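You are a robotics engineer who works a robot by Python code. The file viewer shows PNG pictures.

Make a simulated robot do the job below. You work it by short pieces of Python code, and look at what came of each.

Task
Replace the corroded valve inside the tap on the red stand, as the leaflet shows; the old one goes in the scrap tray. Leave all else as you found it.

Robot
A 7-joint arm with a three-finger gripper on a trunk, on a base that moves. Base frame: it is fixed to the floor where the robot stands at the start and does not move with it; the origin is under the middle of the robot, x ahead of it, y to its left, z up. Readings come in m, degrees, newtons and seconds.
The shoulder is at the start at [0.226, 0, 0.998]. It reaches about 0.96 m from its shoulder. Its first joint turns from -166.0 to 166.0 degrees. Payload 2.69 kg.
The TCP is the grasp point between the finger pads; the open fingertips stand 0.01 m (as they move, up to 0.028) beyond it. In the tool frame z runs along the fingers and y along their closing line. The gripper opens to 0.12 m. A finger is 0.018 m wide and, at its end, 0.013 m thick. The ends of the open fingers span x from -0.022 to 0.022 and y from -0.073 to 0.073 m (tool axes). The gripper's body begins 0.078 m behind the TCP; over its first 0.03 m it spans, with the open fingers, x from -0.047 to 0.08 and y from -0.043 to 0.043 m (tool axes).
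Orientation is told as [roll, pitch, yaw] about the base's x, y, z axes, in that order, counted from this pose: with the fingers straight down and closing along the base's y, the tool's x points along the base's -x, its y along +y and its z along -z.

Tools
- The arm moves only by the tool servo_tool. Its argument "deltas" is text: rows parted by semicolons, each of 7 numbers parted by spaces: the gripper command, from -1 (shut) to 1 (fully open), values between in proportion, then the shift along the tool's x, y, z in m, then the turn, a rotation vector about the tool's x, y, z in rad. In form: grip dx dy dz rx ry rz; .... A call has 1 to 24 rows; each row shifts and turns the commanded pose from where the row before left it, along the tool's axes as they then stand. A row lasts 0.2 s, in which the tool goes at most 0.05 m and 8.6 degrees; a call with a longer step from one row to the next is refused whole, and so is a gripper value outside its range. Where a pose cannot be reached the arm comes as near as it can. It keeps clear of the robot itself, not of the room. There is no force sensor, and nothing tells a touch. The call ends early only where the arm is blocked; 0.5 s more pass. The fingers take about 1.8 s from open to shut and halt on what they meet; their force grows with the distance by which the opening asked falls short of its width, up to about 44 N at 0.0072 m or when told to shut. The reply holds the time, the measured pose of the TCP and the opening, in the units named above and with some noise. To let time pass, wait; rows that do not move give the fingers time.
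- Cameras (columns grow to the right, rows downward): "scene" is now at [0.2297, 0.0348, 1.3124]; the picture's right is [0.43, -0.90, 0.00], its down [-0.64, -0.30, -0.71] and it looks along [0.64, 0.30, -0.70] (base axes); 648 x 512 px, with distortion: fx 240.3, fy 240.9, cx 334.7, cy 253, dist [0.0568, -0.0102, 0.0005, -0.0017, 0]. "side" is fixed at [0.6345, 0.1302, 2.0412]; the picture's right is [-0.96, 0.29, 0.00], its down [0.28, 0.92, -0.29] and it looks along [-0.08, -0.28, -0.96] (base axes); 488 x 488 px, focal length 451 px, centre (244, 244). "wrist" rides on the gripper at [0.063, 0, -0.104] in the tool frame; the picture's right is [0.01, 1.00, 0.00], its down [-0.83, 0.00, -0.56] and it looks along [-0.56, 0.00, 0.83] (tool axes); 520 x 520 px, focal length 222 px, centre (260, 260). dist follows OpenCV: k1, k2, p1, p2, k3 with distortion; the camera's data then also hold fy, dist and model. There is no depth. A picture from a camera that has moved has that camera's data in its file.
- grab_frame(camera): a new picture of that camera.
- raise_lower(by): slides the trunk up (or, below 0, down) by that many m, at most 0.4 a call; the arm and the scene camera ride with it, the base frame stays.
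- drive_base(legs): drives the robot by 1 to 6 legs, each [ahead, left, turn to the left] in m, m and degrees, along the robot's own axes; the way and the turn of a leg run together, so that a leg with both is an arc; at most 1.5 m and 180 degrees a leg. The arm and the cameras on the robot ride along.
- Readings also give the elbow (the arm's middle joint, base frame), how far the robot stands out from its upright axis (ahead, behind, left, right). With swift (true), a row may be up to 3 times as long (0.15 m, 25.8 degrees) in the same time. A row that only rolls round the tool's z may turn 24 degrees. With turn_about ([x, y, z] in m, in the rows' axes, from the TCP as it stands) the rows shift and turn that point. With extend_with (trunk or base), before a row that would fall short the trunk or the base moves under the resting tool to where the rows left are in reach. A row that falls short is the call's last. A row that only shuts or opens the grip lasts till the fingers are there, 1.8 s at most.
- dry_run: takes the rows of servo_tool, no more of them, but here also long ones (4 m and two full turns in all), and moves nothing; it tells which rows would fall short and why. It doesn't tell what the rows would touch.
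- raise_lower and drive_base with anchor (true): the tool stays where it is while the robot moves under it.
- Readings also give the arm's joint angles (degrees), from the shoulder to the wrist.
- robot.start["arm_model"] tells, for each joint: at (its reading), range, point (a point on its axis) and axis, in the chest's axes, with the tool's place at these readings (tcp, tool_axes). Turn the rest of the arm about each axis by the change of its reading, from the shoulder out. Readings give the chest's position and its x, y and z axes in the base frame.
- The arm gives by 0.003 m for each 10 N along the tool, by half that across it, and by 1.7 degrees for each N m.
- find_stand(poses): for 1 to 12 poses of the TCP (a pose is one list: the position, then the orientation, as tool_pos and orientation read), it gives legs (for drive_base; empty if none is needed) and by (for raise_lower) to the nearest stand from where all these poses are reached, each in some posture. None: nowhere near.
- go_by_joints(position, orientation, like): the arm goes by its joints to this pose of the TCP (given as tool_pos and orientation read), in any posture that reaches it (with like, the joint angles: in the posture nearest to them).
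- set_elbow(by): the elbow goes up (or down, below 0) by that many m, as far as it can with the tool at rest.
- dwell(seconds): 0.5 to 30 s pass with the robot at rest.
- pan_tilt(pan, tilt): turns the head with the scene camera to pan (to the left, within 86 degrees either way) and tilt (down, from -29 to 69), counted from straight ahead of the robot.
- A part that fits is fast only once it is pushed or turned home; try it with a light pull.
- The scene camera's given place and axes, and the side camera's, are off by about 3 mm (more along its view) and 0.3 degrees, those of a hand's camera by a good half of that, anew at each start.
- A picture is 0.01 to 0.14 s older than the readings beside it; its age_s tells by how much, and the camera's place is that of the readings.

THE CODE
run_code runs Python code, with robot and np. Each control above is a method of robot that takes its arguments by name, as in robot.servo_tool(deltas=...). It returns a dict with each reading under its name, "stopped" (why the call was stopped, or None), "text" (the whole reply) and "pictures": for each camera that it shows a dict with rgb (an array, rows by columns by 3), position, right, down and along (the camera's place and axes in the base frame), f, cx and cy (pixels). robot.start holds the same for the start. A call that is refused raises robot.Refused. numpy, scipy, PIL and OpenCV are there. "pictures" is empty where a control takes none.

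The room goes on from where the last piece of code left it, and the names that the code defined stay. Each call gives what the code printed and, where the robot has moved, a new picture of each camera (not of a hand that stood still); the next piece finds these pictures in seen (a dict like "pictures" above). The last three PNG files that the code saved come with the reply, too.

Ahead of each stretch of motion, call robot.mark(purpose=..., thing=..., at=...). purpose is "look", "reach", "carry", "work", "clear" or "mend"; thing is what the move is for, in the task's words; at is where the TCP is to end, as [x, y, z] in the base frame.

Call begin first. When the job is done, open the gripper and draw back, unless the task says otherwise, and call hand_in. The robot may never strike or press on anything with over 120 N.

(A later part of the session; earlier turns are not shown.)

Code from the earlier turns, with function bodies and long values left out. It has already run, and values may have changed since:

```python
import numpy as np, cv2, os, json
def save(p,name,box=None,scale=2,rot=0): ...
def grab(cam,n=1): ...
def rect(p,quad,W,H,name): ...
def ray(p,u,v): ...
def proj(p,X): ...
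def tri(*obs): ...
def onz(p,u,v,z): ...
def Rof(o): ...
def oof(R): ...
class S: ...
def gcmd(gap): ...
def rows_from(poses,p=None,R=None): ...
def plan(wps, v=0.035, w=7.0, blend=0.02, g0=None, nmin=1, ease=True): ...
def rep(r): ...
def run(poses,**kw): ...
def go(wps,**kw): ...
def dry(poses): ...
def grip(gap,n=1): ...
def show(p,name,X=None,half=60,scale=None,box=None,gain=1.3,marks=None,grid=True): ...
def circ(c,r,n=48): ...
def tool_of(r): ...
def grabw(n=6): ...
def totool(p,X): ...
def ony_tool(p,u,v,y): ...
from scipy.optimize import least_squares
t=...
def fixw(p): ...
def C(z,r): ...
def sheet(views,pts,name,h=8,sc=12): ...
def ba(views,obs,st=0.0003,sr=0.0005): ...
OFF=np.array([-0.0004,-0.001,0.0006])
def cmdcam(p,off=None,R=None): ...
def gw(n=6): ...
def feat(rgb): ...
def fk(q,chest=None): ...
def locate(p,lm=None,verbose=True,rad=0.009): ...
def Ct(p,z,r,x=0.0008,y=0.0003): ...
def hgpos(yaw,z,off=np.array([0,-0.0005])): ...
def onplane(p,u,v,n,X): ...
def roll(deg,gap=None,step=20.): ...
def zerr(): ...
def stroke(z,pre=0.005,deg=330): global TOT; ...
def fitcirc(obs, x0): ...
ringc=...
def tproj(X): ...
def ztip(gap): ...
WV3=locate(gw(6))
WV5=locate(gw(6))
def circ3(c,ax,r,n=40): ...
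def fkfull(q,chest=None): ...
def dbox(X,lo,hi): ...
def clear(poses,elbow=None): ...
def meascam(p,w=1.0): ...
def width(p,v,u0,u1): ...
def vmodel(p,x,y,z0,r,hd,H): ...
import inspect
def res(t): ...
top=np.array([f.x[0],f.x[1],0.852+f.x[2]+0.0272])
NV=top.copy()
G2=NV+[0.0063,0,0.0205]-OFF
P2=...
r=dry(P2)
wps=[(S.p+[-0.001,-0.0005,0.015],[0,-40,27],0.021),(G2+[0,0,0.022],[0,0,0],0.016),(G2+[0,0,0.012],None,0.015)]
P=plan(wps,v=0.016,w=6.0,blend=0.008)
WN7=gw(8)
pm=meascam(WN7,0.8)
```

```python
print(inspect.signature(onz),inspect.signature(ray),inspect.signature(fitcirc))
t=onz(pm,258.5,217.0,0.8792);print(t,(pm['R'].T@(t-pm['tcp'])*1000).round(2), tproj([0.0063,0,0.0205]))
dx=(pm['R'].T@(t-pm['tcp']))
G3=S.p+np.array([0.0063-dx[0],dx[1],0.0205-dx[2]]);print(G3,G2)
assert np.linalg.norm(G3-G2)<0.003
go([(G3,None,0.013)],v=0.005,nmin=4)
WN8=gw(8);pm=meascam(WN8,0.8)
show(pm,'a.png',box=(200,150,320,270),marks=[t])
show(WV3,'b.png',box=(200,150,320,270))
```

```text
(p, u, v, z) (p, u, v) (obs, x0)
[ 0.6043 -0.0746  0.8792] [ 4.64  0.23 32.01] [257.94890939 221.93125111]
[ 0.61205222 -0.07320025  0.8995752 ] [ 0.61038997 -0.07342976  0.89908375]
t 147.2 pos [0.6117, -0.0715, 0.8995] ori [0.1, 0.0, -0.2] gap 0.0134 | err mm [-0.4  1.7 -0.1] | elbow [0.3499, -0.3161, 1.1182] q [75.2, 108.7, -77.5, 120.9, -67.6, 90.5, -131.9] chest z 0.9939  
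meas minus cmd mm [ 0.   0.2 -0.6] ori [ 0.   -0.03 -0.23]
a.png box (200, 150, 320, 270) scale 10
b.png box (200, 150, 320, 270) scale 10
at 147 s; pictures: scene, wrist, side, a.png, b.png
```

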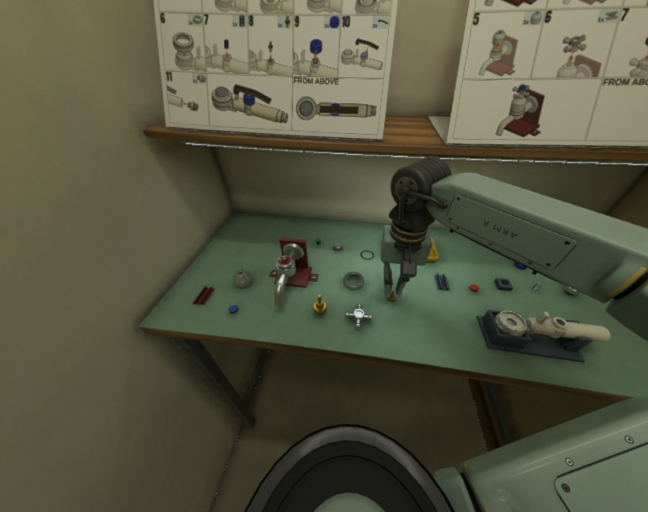

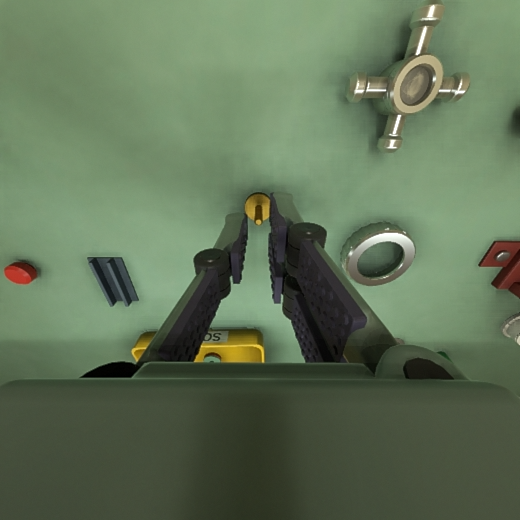

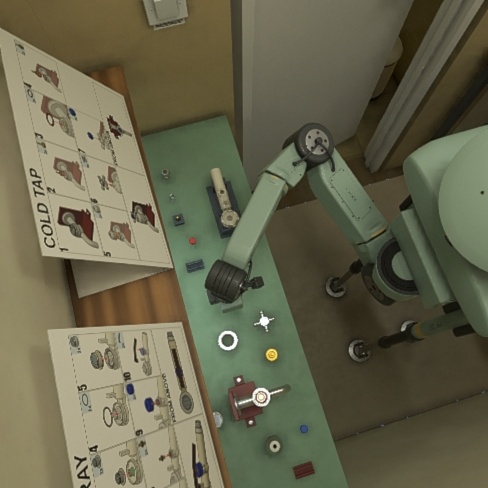

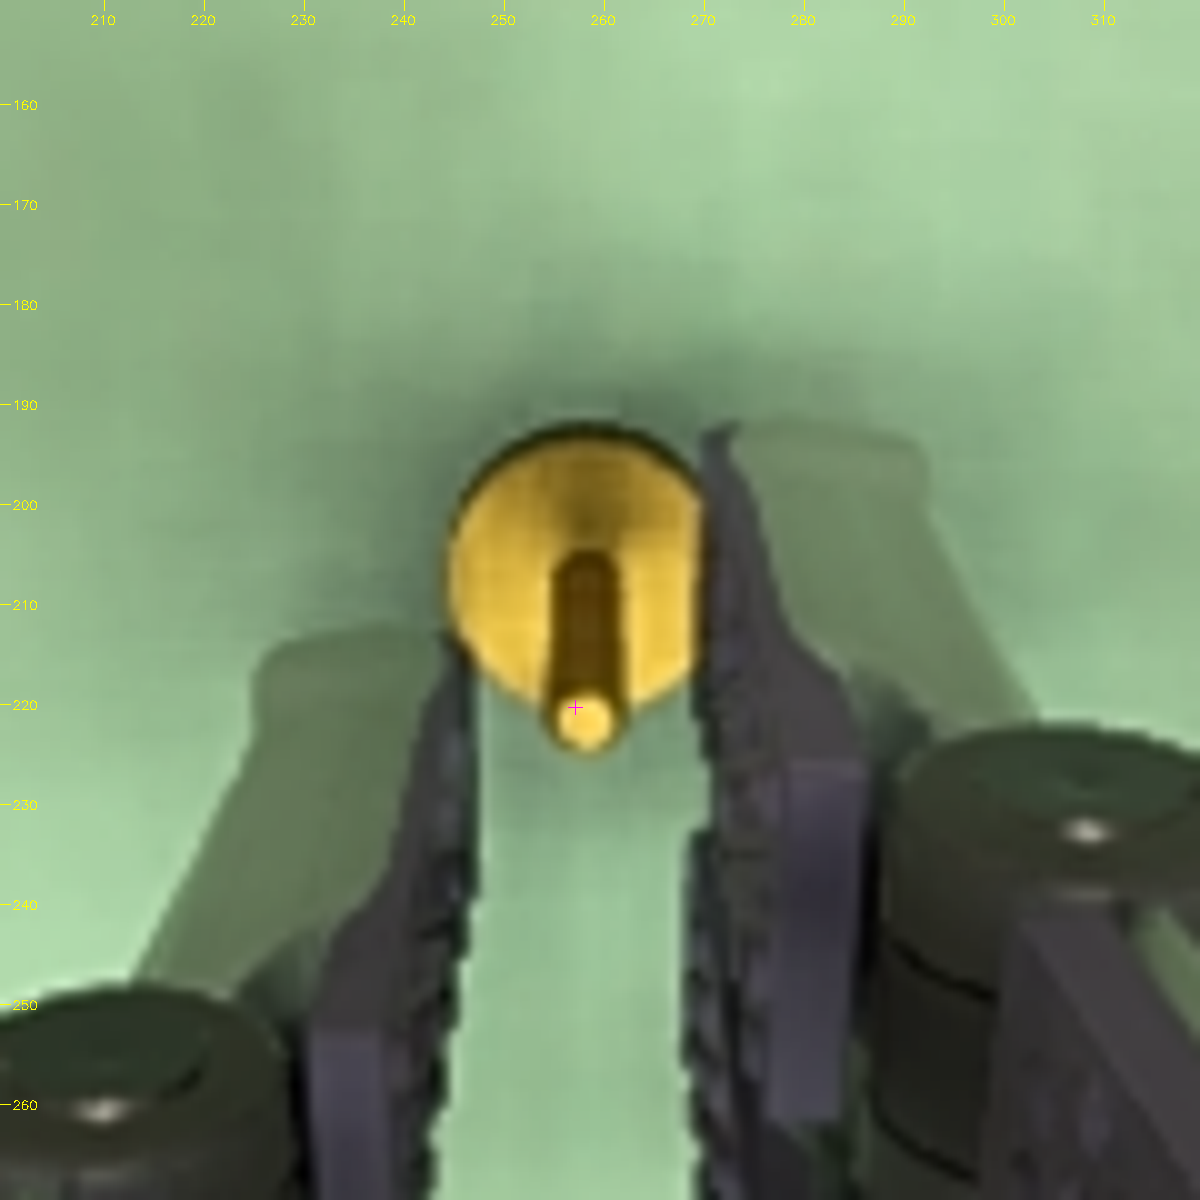

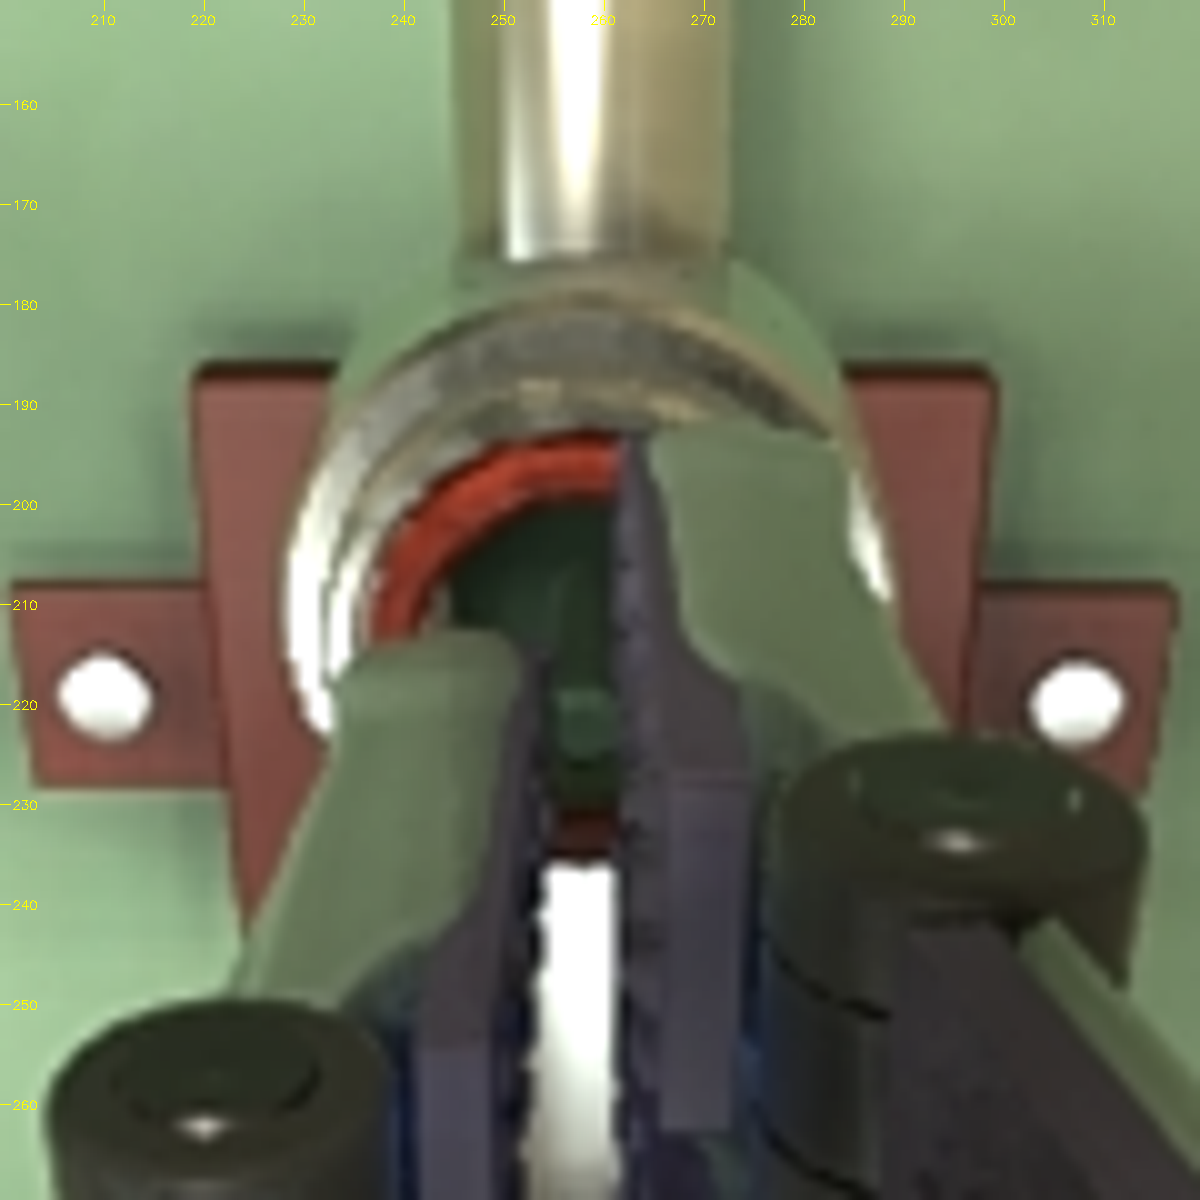

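```python
grip(0.0)
WN9=gw(8);pm=meascam(WN9,0.8)
show(pm,'a.png',box=(220,170,300,250))
show(WV5,'b.png',box=(220,170,300,250))
```

```text
t 148.2 pos [0.6117, -0.0716, 0.8994] ori [0.1, -0.1, -0.2] gap 0.0052 | err mm [-0.4  1.6 -0.2] | elbow [0.3499, -0.3161, 1.1182] q [75.2, 108.7, -77.5, 120.9, -67.6, 90.5, -131.9] chest z 0.9939  
meas minus cmd mm [ 0.   0.2 -0.7] ori [ 0.01 -0.04 -0.24]
a.png box (220, 170, 300, 250) scale 15
b.png box (220, 170, 300, 250) scale 15
at 148 s; pictures: scene, wrist, side, a.png, b.png
```

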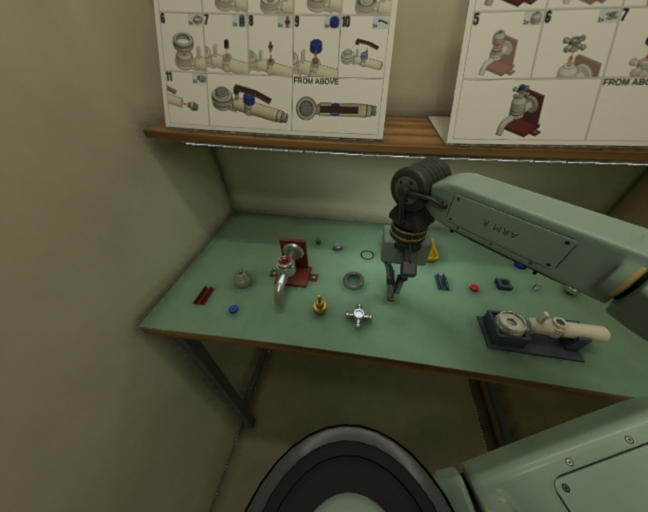

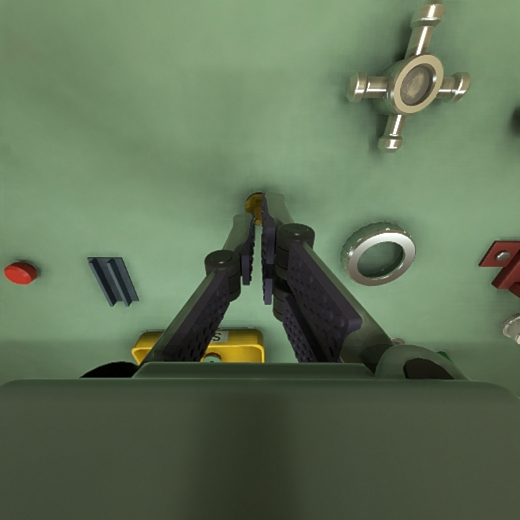

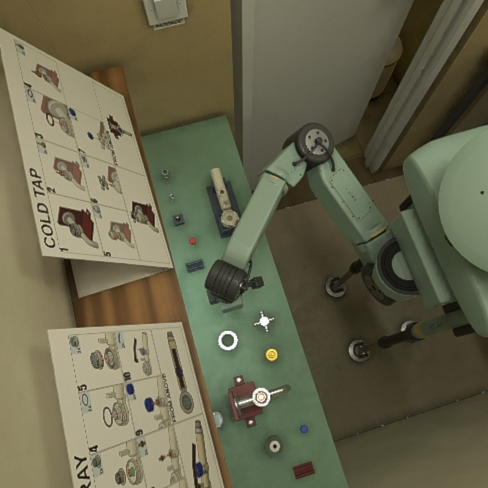

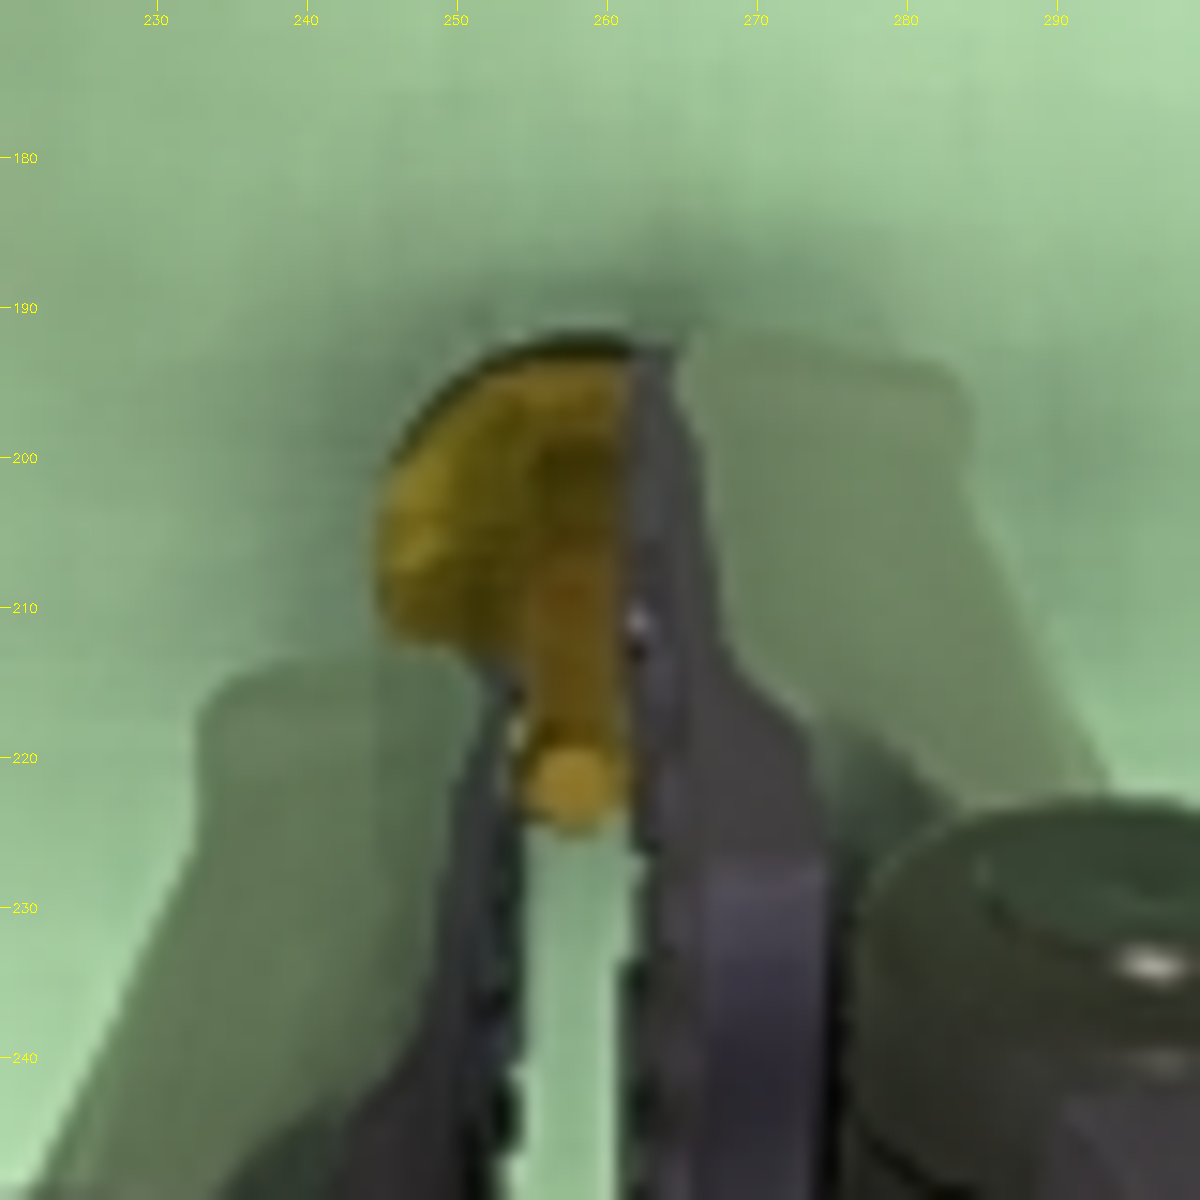

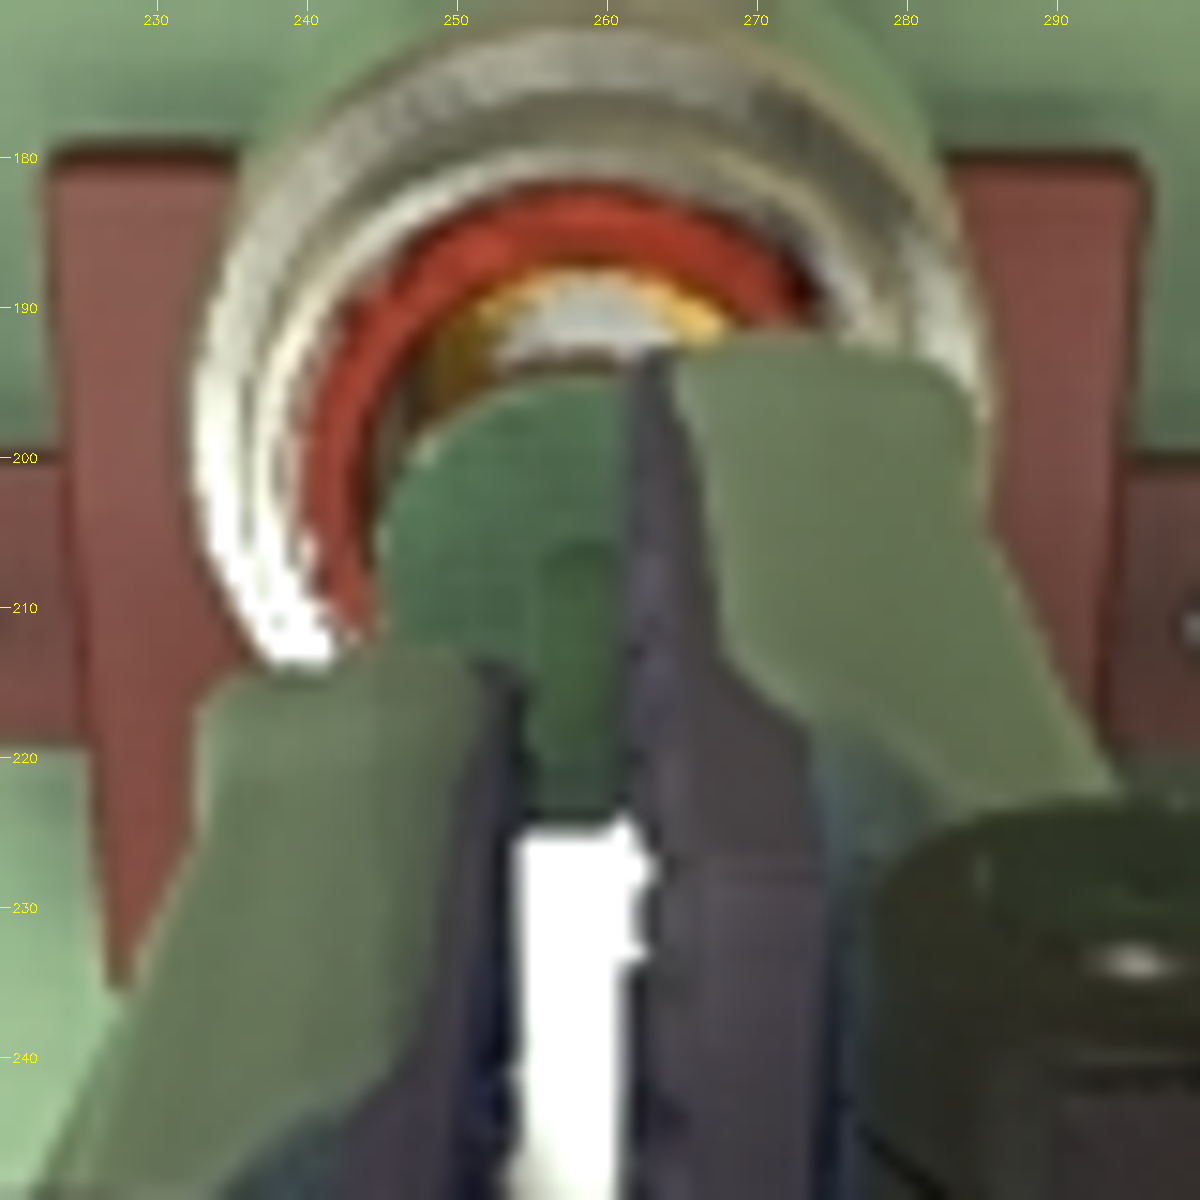

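```python
robot.mark(purpose="carry", thing="new valve (into the tap body)", at=[0.610,0.172,0.974])
VH=np.array([0.6098,0.1726,0.9995])
P=plan([(S.p+[0,0,0.05],None,None),(np.array([0.610,0.06,1.02]),None,None),(np.array([0.6098,0.1726,1.024]),None,None),(VH+[0,0,0.014],None,None)],v=0.035,blend=0.03)
P+=[(VH+[0,0,dz],P[-1][1],P[-1][2]) for dz in (0.009,0.005,0.002,0.0)]
print(len(P))
for p,R,g in P: print(p.round(4))
run(P)
WN10=gw(8);q=locate(WN10)
show(q,'a.png',box=(220,170,300,250),marks=[circ(ringc,0.0103,60) if np.ndim(ringc)==1 else ringc])
print(WV5['tcp'], locate(WV5)['tcp'])
```

```text
16
[ 0.6121 -0.0732  0.9107]
[ 0.612  -0.0723  0.934 ]
[ 0.6118 -0.0578  0.957 ]
[ 0.6114 -0.0304  0.9722]
[ 0.611  -0.0023  0.987 ]
[0.6105 0.0257 1.0019]
[0.6101 0.0543 1.0148]
[0.61   0.0848 1.0208]
[0.6099 0.1165 1.022 ]
[0.6098 0.1482 1.0231]
[0.6098 0.171  1.0229]
[0.6098 0.1726 1.0135]
[0.6098 0.1726 1.0085]
[0.6098 0.1726 1.0045]
[0.6098 0.1726 1.0015]
[0.6098 0.1726 0.9995]
t 151.7 pos [0.6106, 0.1718, 0.9988] ori [0.1, -0.1, -0.2] gap 0.0052 | err mm [ 0.8 -0.8 -0.7] | elbow [0.5048, -0.1639, 1.1481] q [36.2, 113.6, -69.6, 107.1, -61.0, 100.7, -101.8] chest z 0.9937  
meas minus cmd mm [-0.2 -0.3 -1.4] ori [ 0.1   0.04 -0.2 ]
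['baseN+', 'baseN-', 'tabN-', 'tab+', 'rackN-', 'rackN+', 'rackF-', 'oring'] shift mm [ 0.87 -1.2  -0.54] rot [-0.01 -0.01 -0.07] rms px 0.21 TCP [0.6103 0.1704 0.9996]
Traceback (most recent call last):
  File "code77", line 9, in <module>
    show(q,'a.png',box=(220,170,300,250),marks=[circ(ringc,0.0103,60) if np.ndim(ringc)==1 else ringc])
                                                ~~~~^^^^^^^^^^^^^^^^^
  File "code7", line 26, in circ
    t=np.linspace(0,2*np.pi,n+1);return np.array(c)+r*np.stack([np.cos(t),np.sin(t),0*t],1)
                                        ~~~~~~~~~~~^~~~~~~~~~~~~~~~~~~~~~~~~~~~~~~~~~~~~~~~
ValueError: operands could not be broadcast together with shapes (4,) (61,3)
at 152 s; pictures: scene, wrist, side
```

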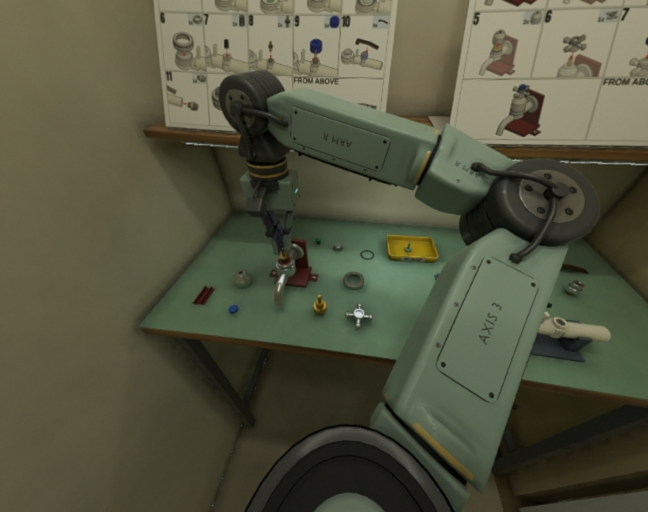

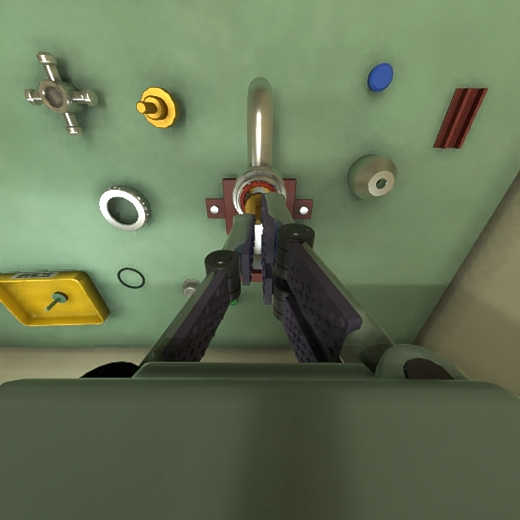

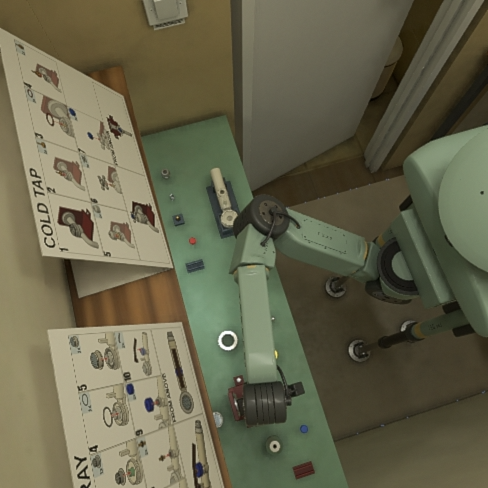

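```python
print(ringc)
q5=locate(WV5);q3=locate(WV3)
# disc centre in the tool frame, from the pose in which it stood on the bench
def toolpt(p,X): return p['R'].T@(np.array(X)-p['tcp'])
def wpt(p,x): return p['tcp']+p['R']@np.array(x)
pm9=meascam(WN9,0.8)
obs=np.array([244.3,np.nan,191.8,np.nan,257.8,221.9])
def res(t):
    m=vmodel(pm9,t[0],t[1],0.852+t[2],0.0095,0.0052,0.0272);r=(m-obs);r=r[~np.isnan(r)]
    return np.r_[r/0.4,t[2]/0.0007]
f=least_squares(res,[0.604,-0.073,0],x_scale=.001);print(f.x,f.fun.round(2))
VD=toolpt(pm9,[f.x[0],f.x[1],0.852+f.x[2]]);print('disc base in tool',VD*1000)
d=wpt(q,VD);print('disc base now',d.round(4),'minus ring',((d[:2]-ringc[:2])*1000).round(2))
show(q,'a.png',box=(220,170,300,250),marks=[circ(ringc[:3],ringc[3],60),circ(d,0.0095,60)])
show(q5,'b.png',box=(220,170,300,250),marks=[circ(ringc[:3],ringc[3],60),circ(wpt(q5,VD),0.0095,60)])
show(q,'c.png',box=(220,170,300,250))
```

```text
[0.60269619 0.17093075 0.94494994 0.01230901]
['baseN+', 'baseN-', 'tabN-', 'tab+', 'rackN-', 'rackN+', 'rackF-', 'oring'] shift mm [ 0.03 -0.05 -0.04] rot [ 0.02  0.01 -0.01] rms px 0.2 TCP [0.6091 0.1706 0.9994]
['baseN+', 'baseN-', 'tabN-', 'tab+', 'rackN-', 'rackF-', 'oring'] shift mm [ 0.07 -0.14 -0.03] rot [0.04 0.02 0.  ] rms px 0.13 TCP [0.6089 0.1706 0.9745]
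[ 6.05063077e-01 -7.41582157e-02  1.84268561e-04] [ 0.12  0.65 -0.1  -0.63  0.26]
disc base in tool [ 6.63336881 -0.11687943 47.39986833]
disc base now [0.6036 0.1704 0.9522] minus ring [ 0.91 -0.54]
a.png box (220, 170, 300, 250) scale 15
b.png box (220, 170, 300, 250) scale 15
c.png box (220, 170, 300, 250) scale 15
at 152 s; pictures: a.png, b.png, c.png
```

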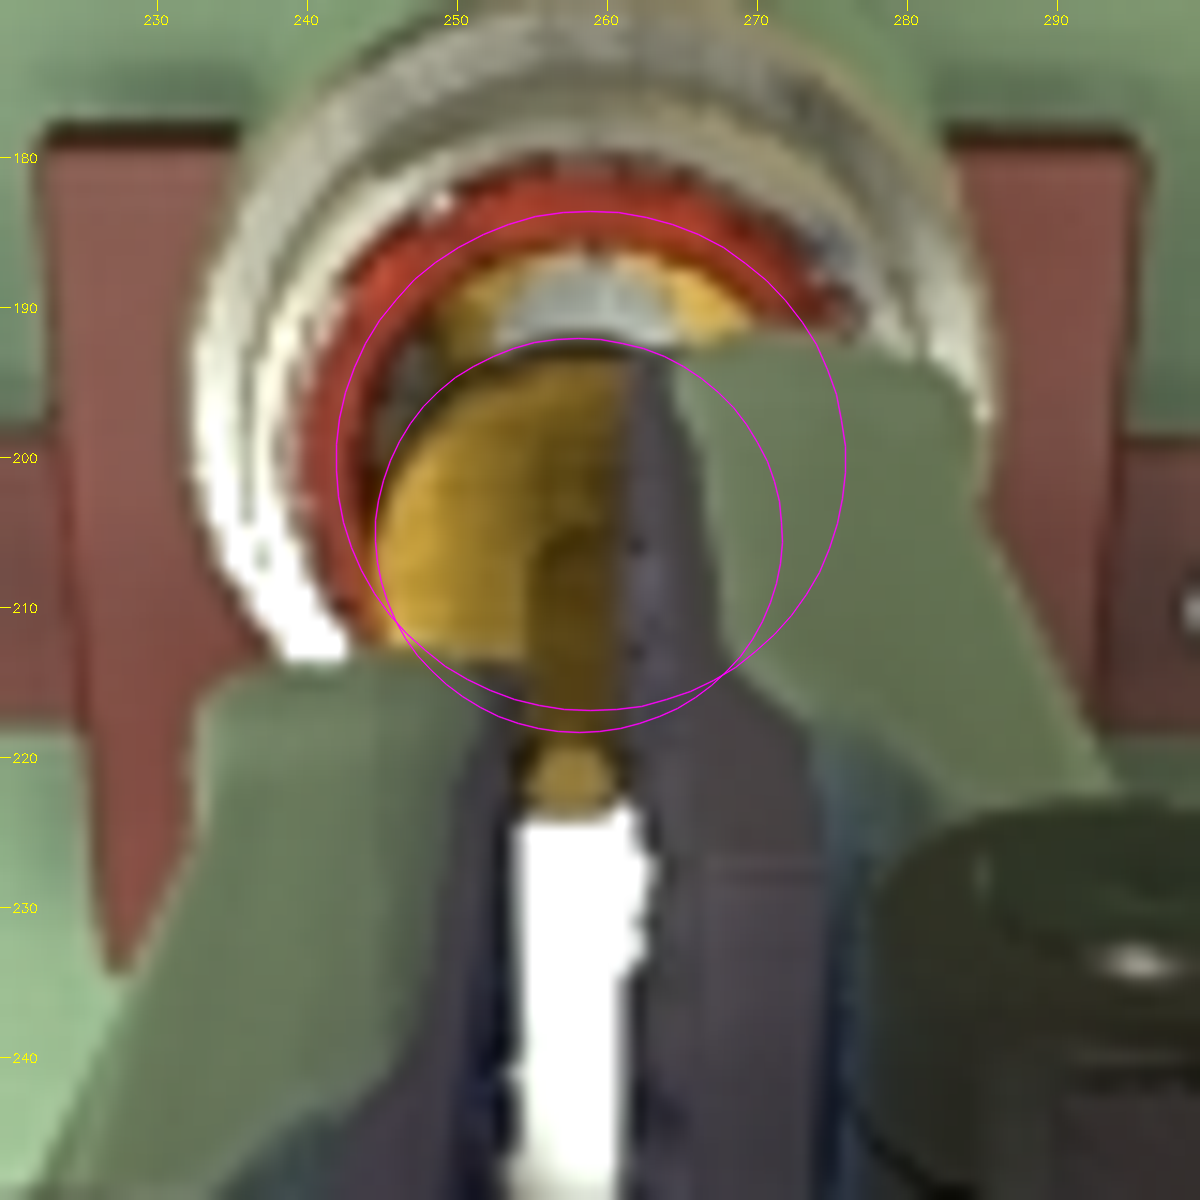

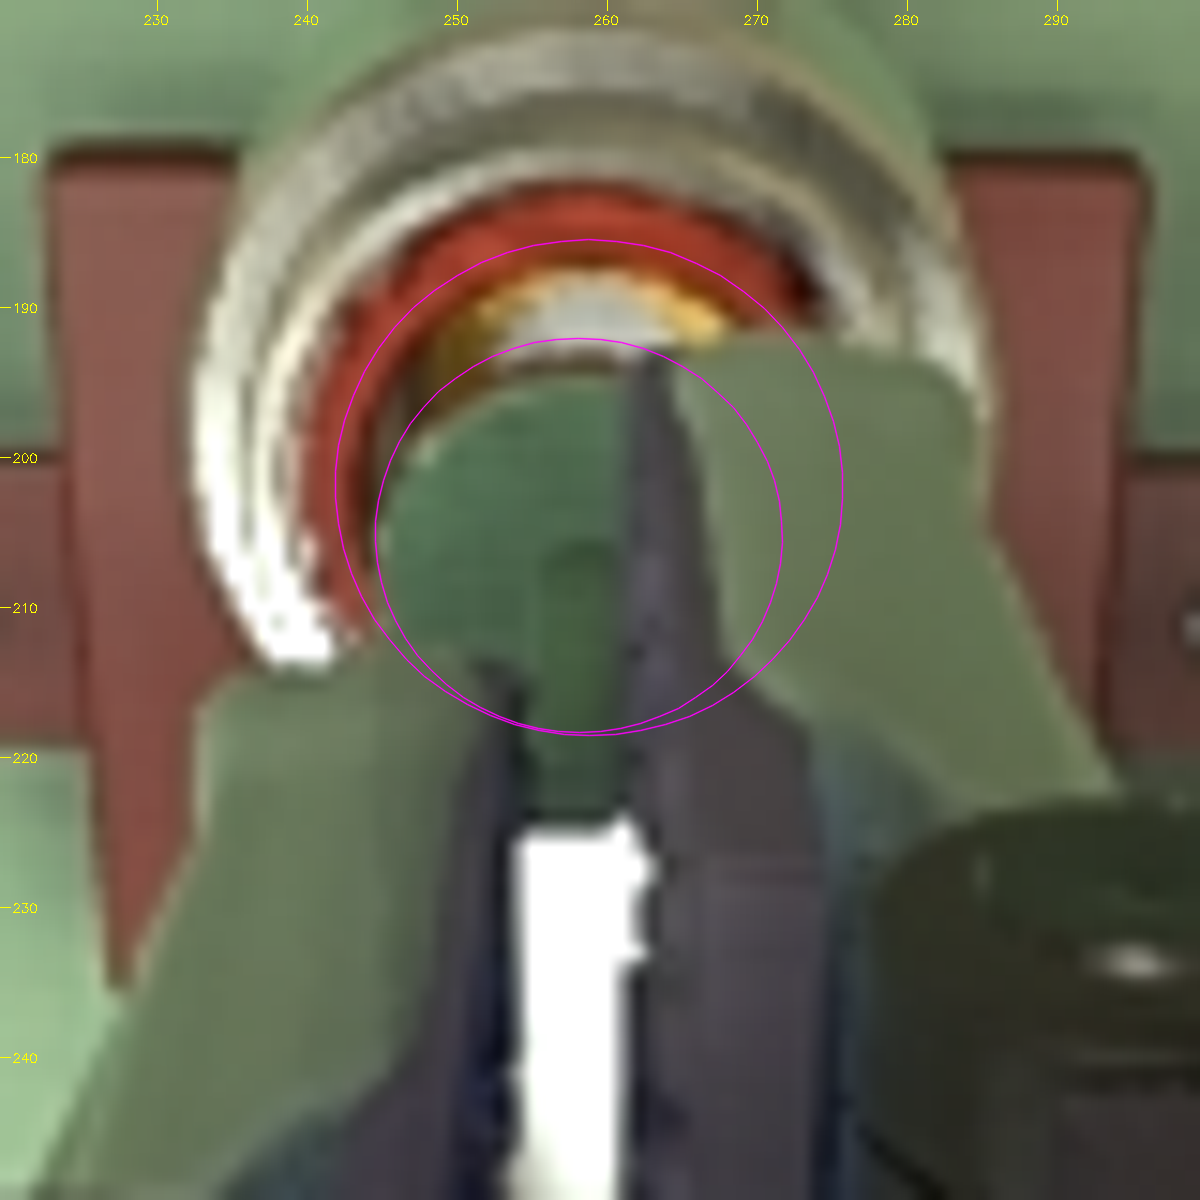

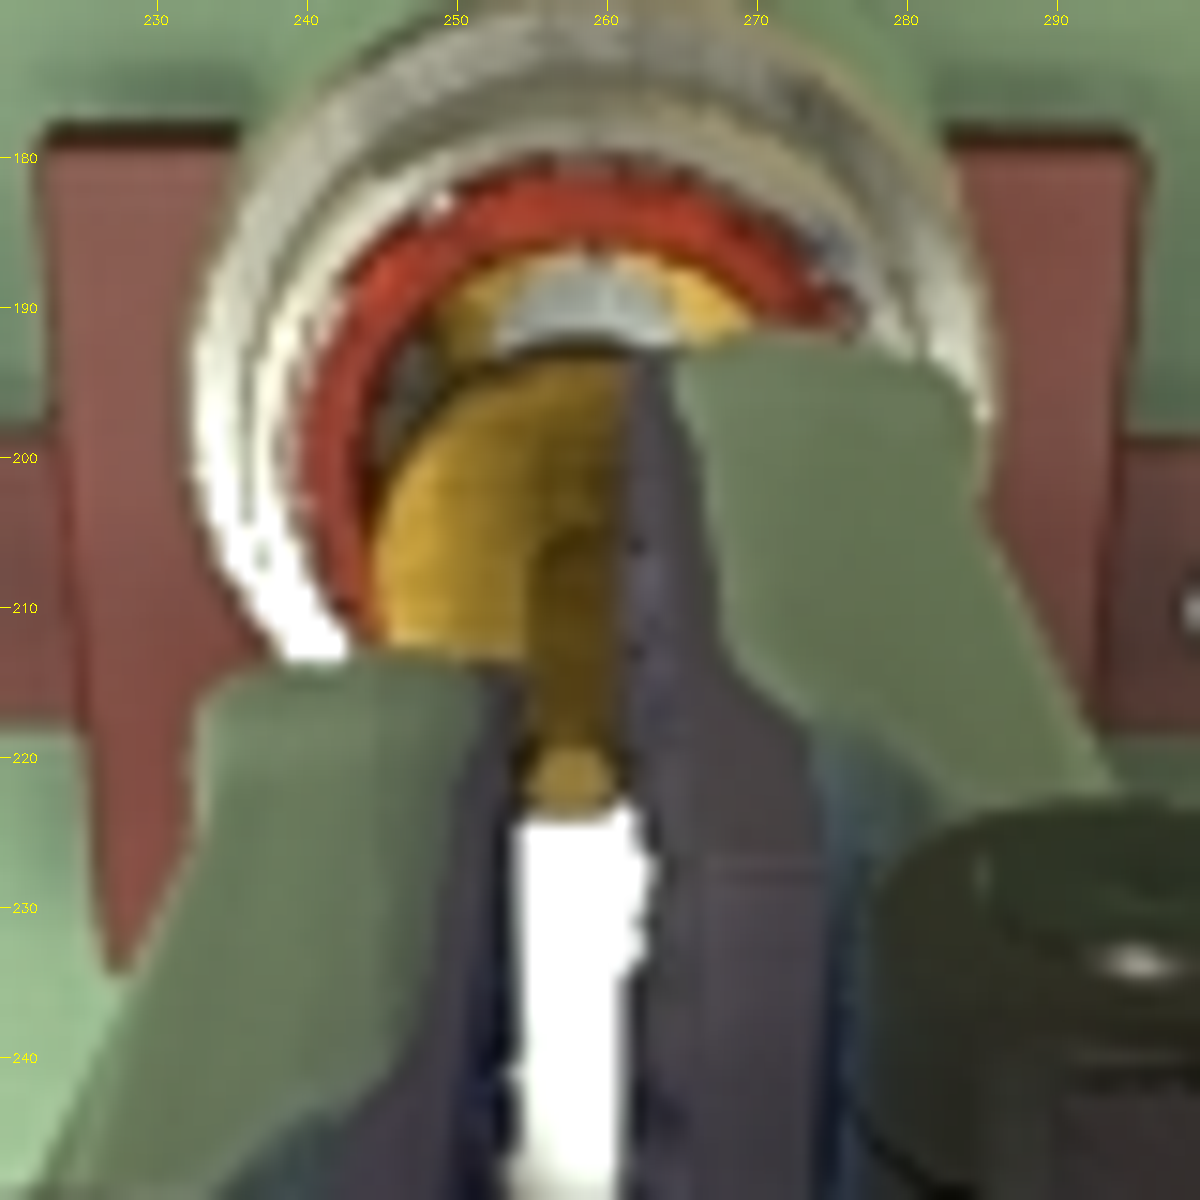

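```python
q1=S.p+[-0.0006,0.0002,-0.0045]
run([(S.p+[-0.0006,0.0002,-0.002],S.R.copy(),S.g),(q1,S.R.copy(),S.g)])
WN11=gw(8);q=locate(WN11)
d=wpt(q,VD);print('disc base now',d.round(4),'minus ring',((d[:2]-ringc[:2])*1000).round(2))
show(q,'a.png',box=(220,170,300,250),marks=[circ(ringc[:3],ringc[3],60),circ(d,0.0095,60)])
```

```text
t 152.4 pos [0.6099, 0.1728, 0.9947] ori [0.1, -0.1, -0.2] gap 0.0052 | err mm [ 0.7  0.  -0.3] | elbow [0.5086, -0.1656, 1.1467] q [36.1, 113.4, -69.8, 107.6, -61.2, 100.4, -101.4] chest z 0.9937  
meas minus cmd mm [-0.1 -0.5 -1. ] ori [ 0.06 -0.   -0.19]
['baseN+', 'baseN-', 'tabN-', 'tab+', 'rackN-', 'rackN+', 'rackF-', 'oring'] shift mm [ 0.42 -0.59  0.07] rot [ 0.03  0.01 -0.07] rms px 0.2 TCP [0.6092 0.1712 0.9957]
disc base now [0.6026 0.1712 0.9483] minus ring [-0.12  0.26]
a.png box (220, 170, 300, 250) scale 15
at 152 s; pictures: scene, wrist, side, a.png
```

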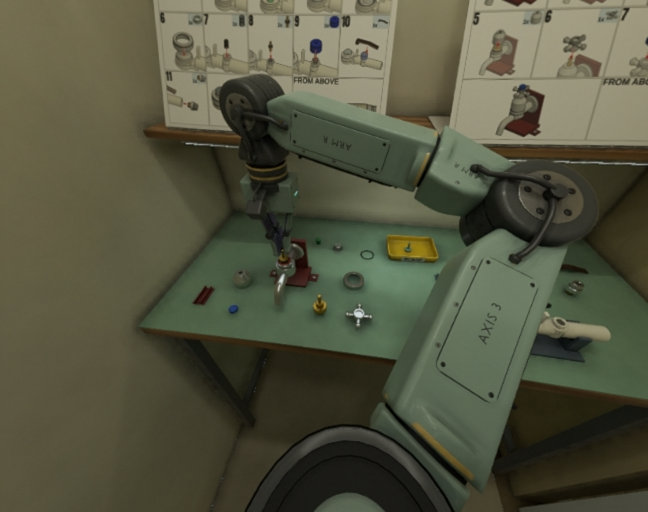

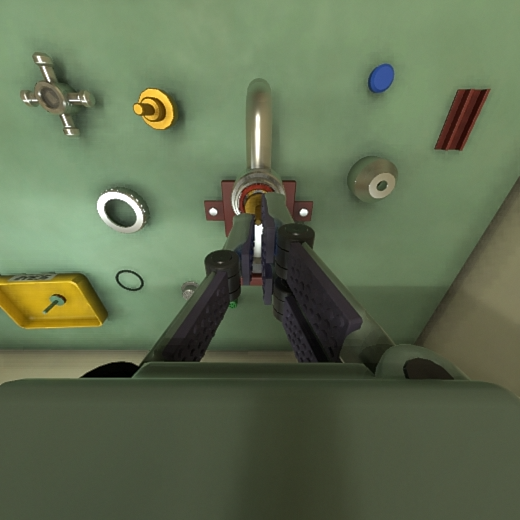

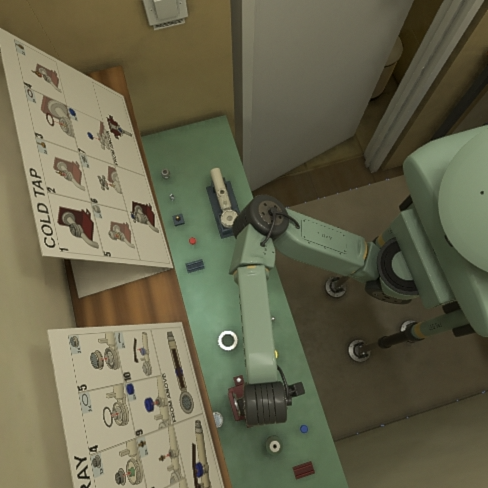

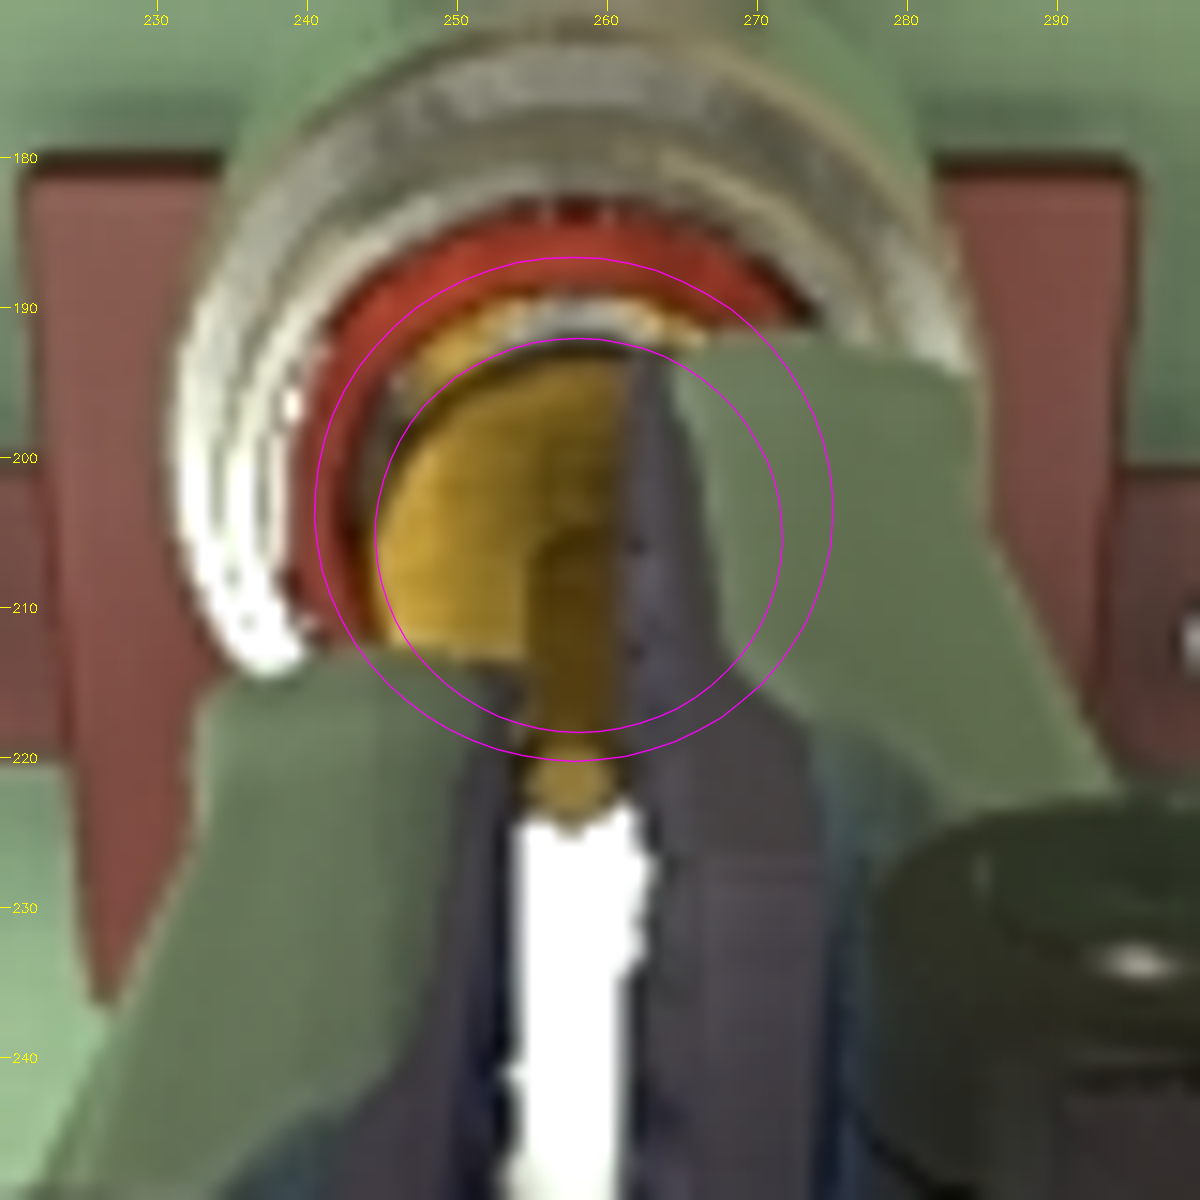

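```python
go([(S.p+[0.0002,-0.0004,-0.009],None,None)],v=0.003,nmin=4,ease=False)
WN12=gw(8);q=locate(WN12)
d=wpt(q,VD);print('disc base now',d.round(4),'minus ring',((d[:2]-ringc[:2])*1000).round(2))
show(q,'a.png',box=(220,170,300,250),marks=[circ(ringc[:3],ringc[3],60)])
```

```text
t 153.7 pos [0.6106, 0.173, 0.9851] ori [0.1, -0.1, -0.2] gap 0.0052 | err mm [ 1.2  0.6 -0.9] | elbow [0.5113, -0.1686, 1.1433] q [36.3, 112.7, -70.5, 108.5, -62.0, 99.7, -101.2] chest z 0.9937  
meas minus cmd mm [1.  0.2 0. ] ori [ 0.14 -0.01 -0.17]
['baseN+', 'baseN-', 'tabN-', 'tab+', 'rackN-', 'rackF-', 'oring'] shift mm [ 0.21 -0.7   0.62] rot [ 0.03  0.01 -0.07] rms px 0.12 TCP [0.6092 0.1707 0.9872]
disc base now [0.6026 0.1708 0.9398] minus ring [-0.12 -0.18]
a.png box (220, 170, 300, 250) scale 15
at 154 s; pictures: scene, wrist, side, a.png
```

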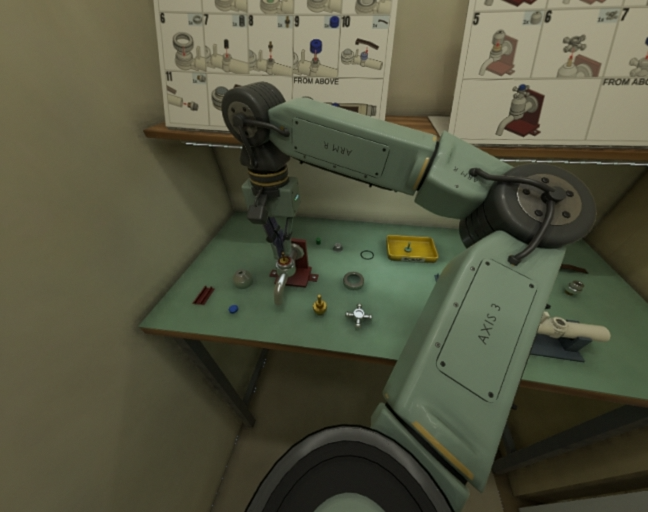

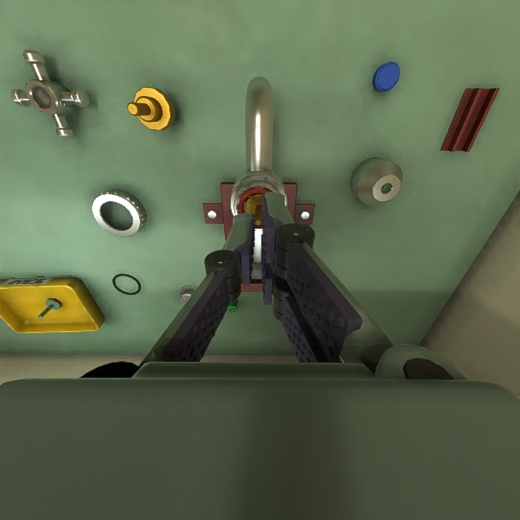

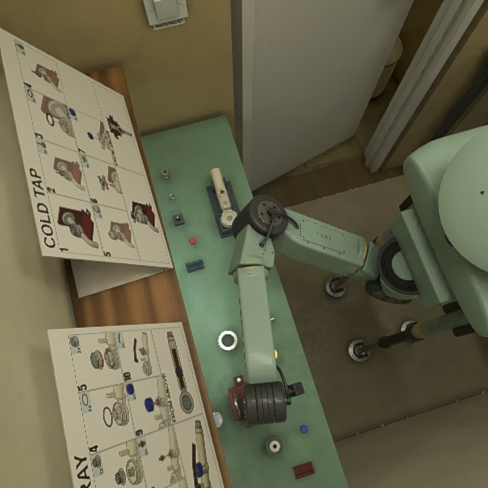

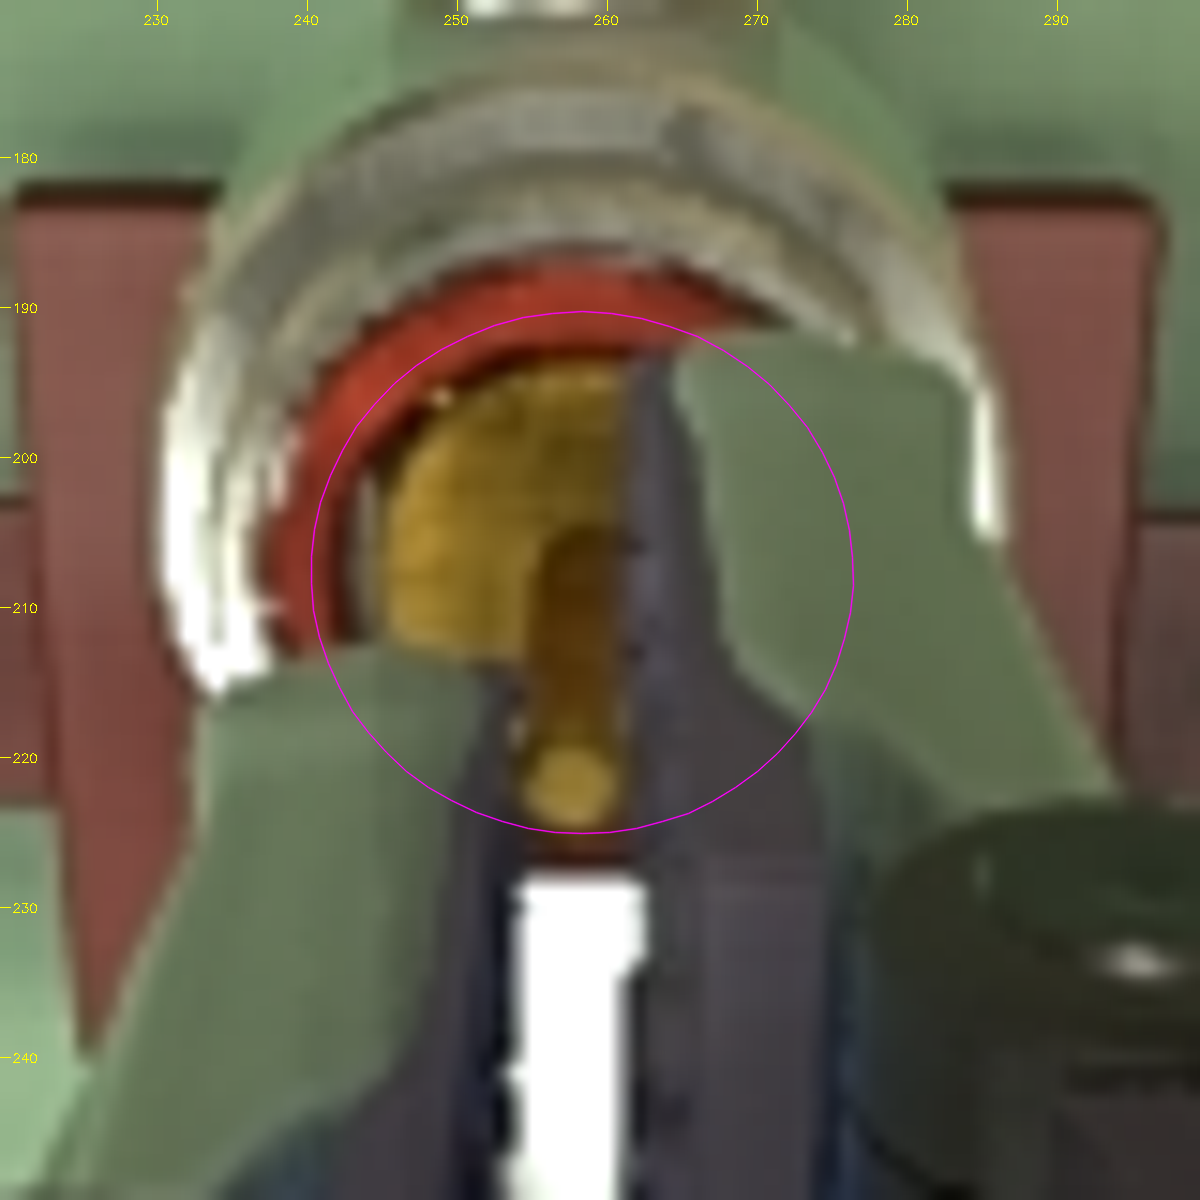

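```python
go([(np.array([0.6094,0.1725,0.9735]),None,None)],v=0.004,nmin=4)
WN13=gw(8);q=locate(WN13)
d=wpt(q,VD);print('disc base now',d.round(4),'minus ring',((d[:2]-ringc[:2])*1000).round(2),'old seat',wpt(q3,VD).round(4))
show(q,'a.png',box=(220,170,300,250),marks=[circ(ringc[:3],ringc[3],60)])
show(q3,'b.png',box=(220,170,300,250),marks=[circ(ringc[:3],ringc[3],60)])
```

```text
t 155.1 pos [0.6115, 0.1721, 0.9726] ori [0.1, -0.1, -0.2] gap 0.0052 | err mm [ 2.1 -0.4 -0.9] | elbow [0.5135, -0.1685, 1.1367] q [36.3, 111.8, -71.6, 109.6, -63.1, 98.6, -100.9] chest z 0.9937  
meas minus cmd mm [ 0.8  0.4 -0.5] ori [ 0.11 -0.03 -0.3 ]
['baseN+', 'baseN-', 'tabN-', 'tab+', 'rackN-', 'rackF-', 'oring'] shift mm [ 1.01 -0.38 -0.06] rot [0.05 0.02 0.01] rms px 0.17 TCP [0.61   0.1711 0.974 ]
disc base now [0.6034 0.1712 0.9266] minus ring [0.7  0.24] old seat [0.6022 0.1705 0.9271]
a.png box (220, 170, 300, 250) scale 15
b.png box (220, 170, 300, 250) scale 15
at 155 s; pictures: scene, wrist, side, a.png, b.png
```

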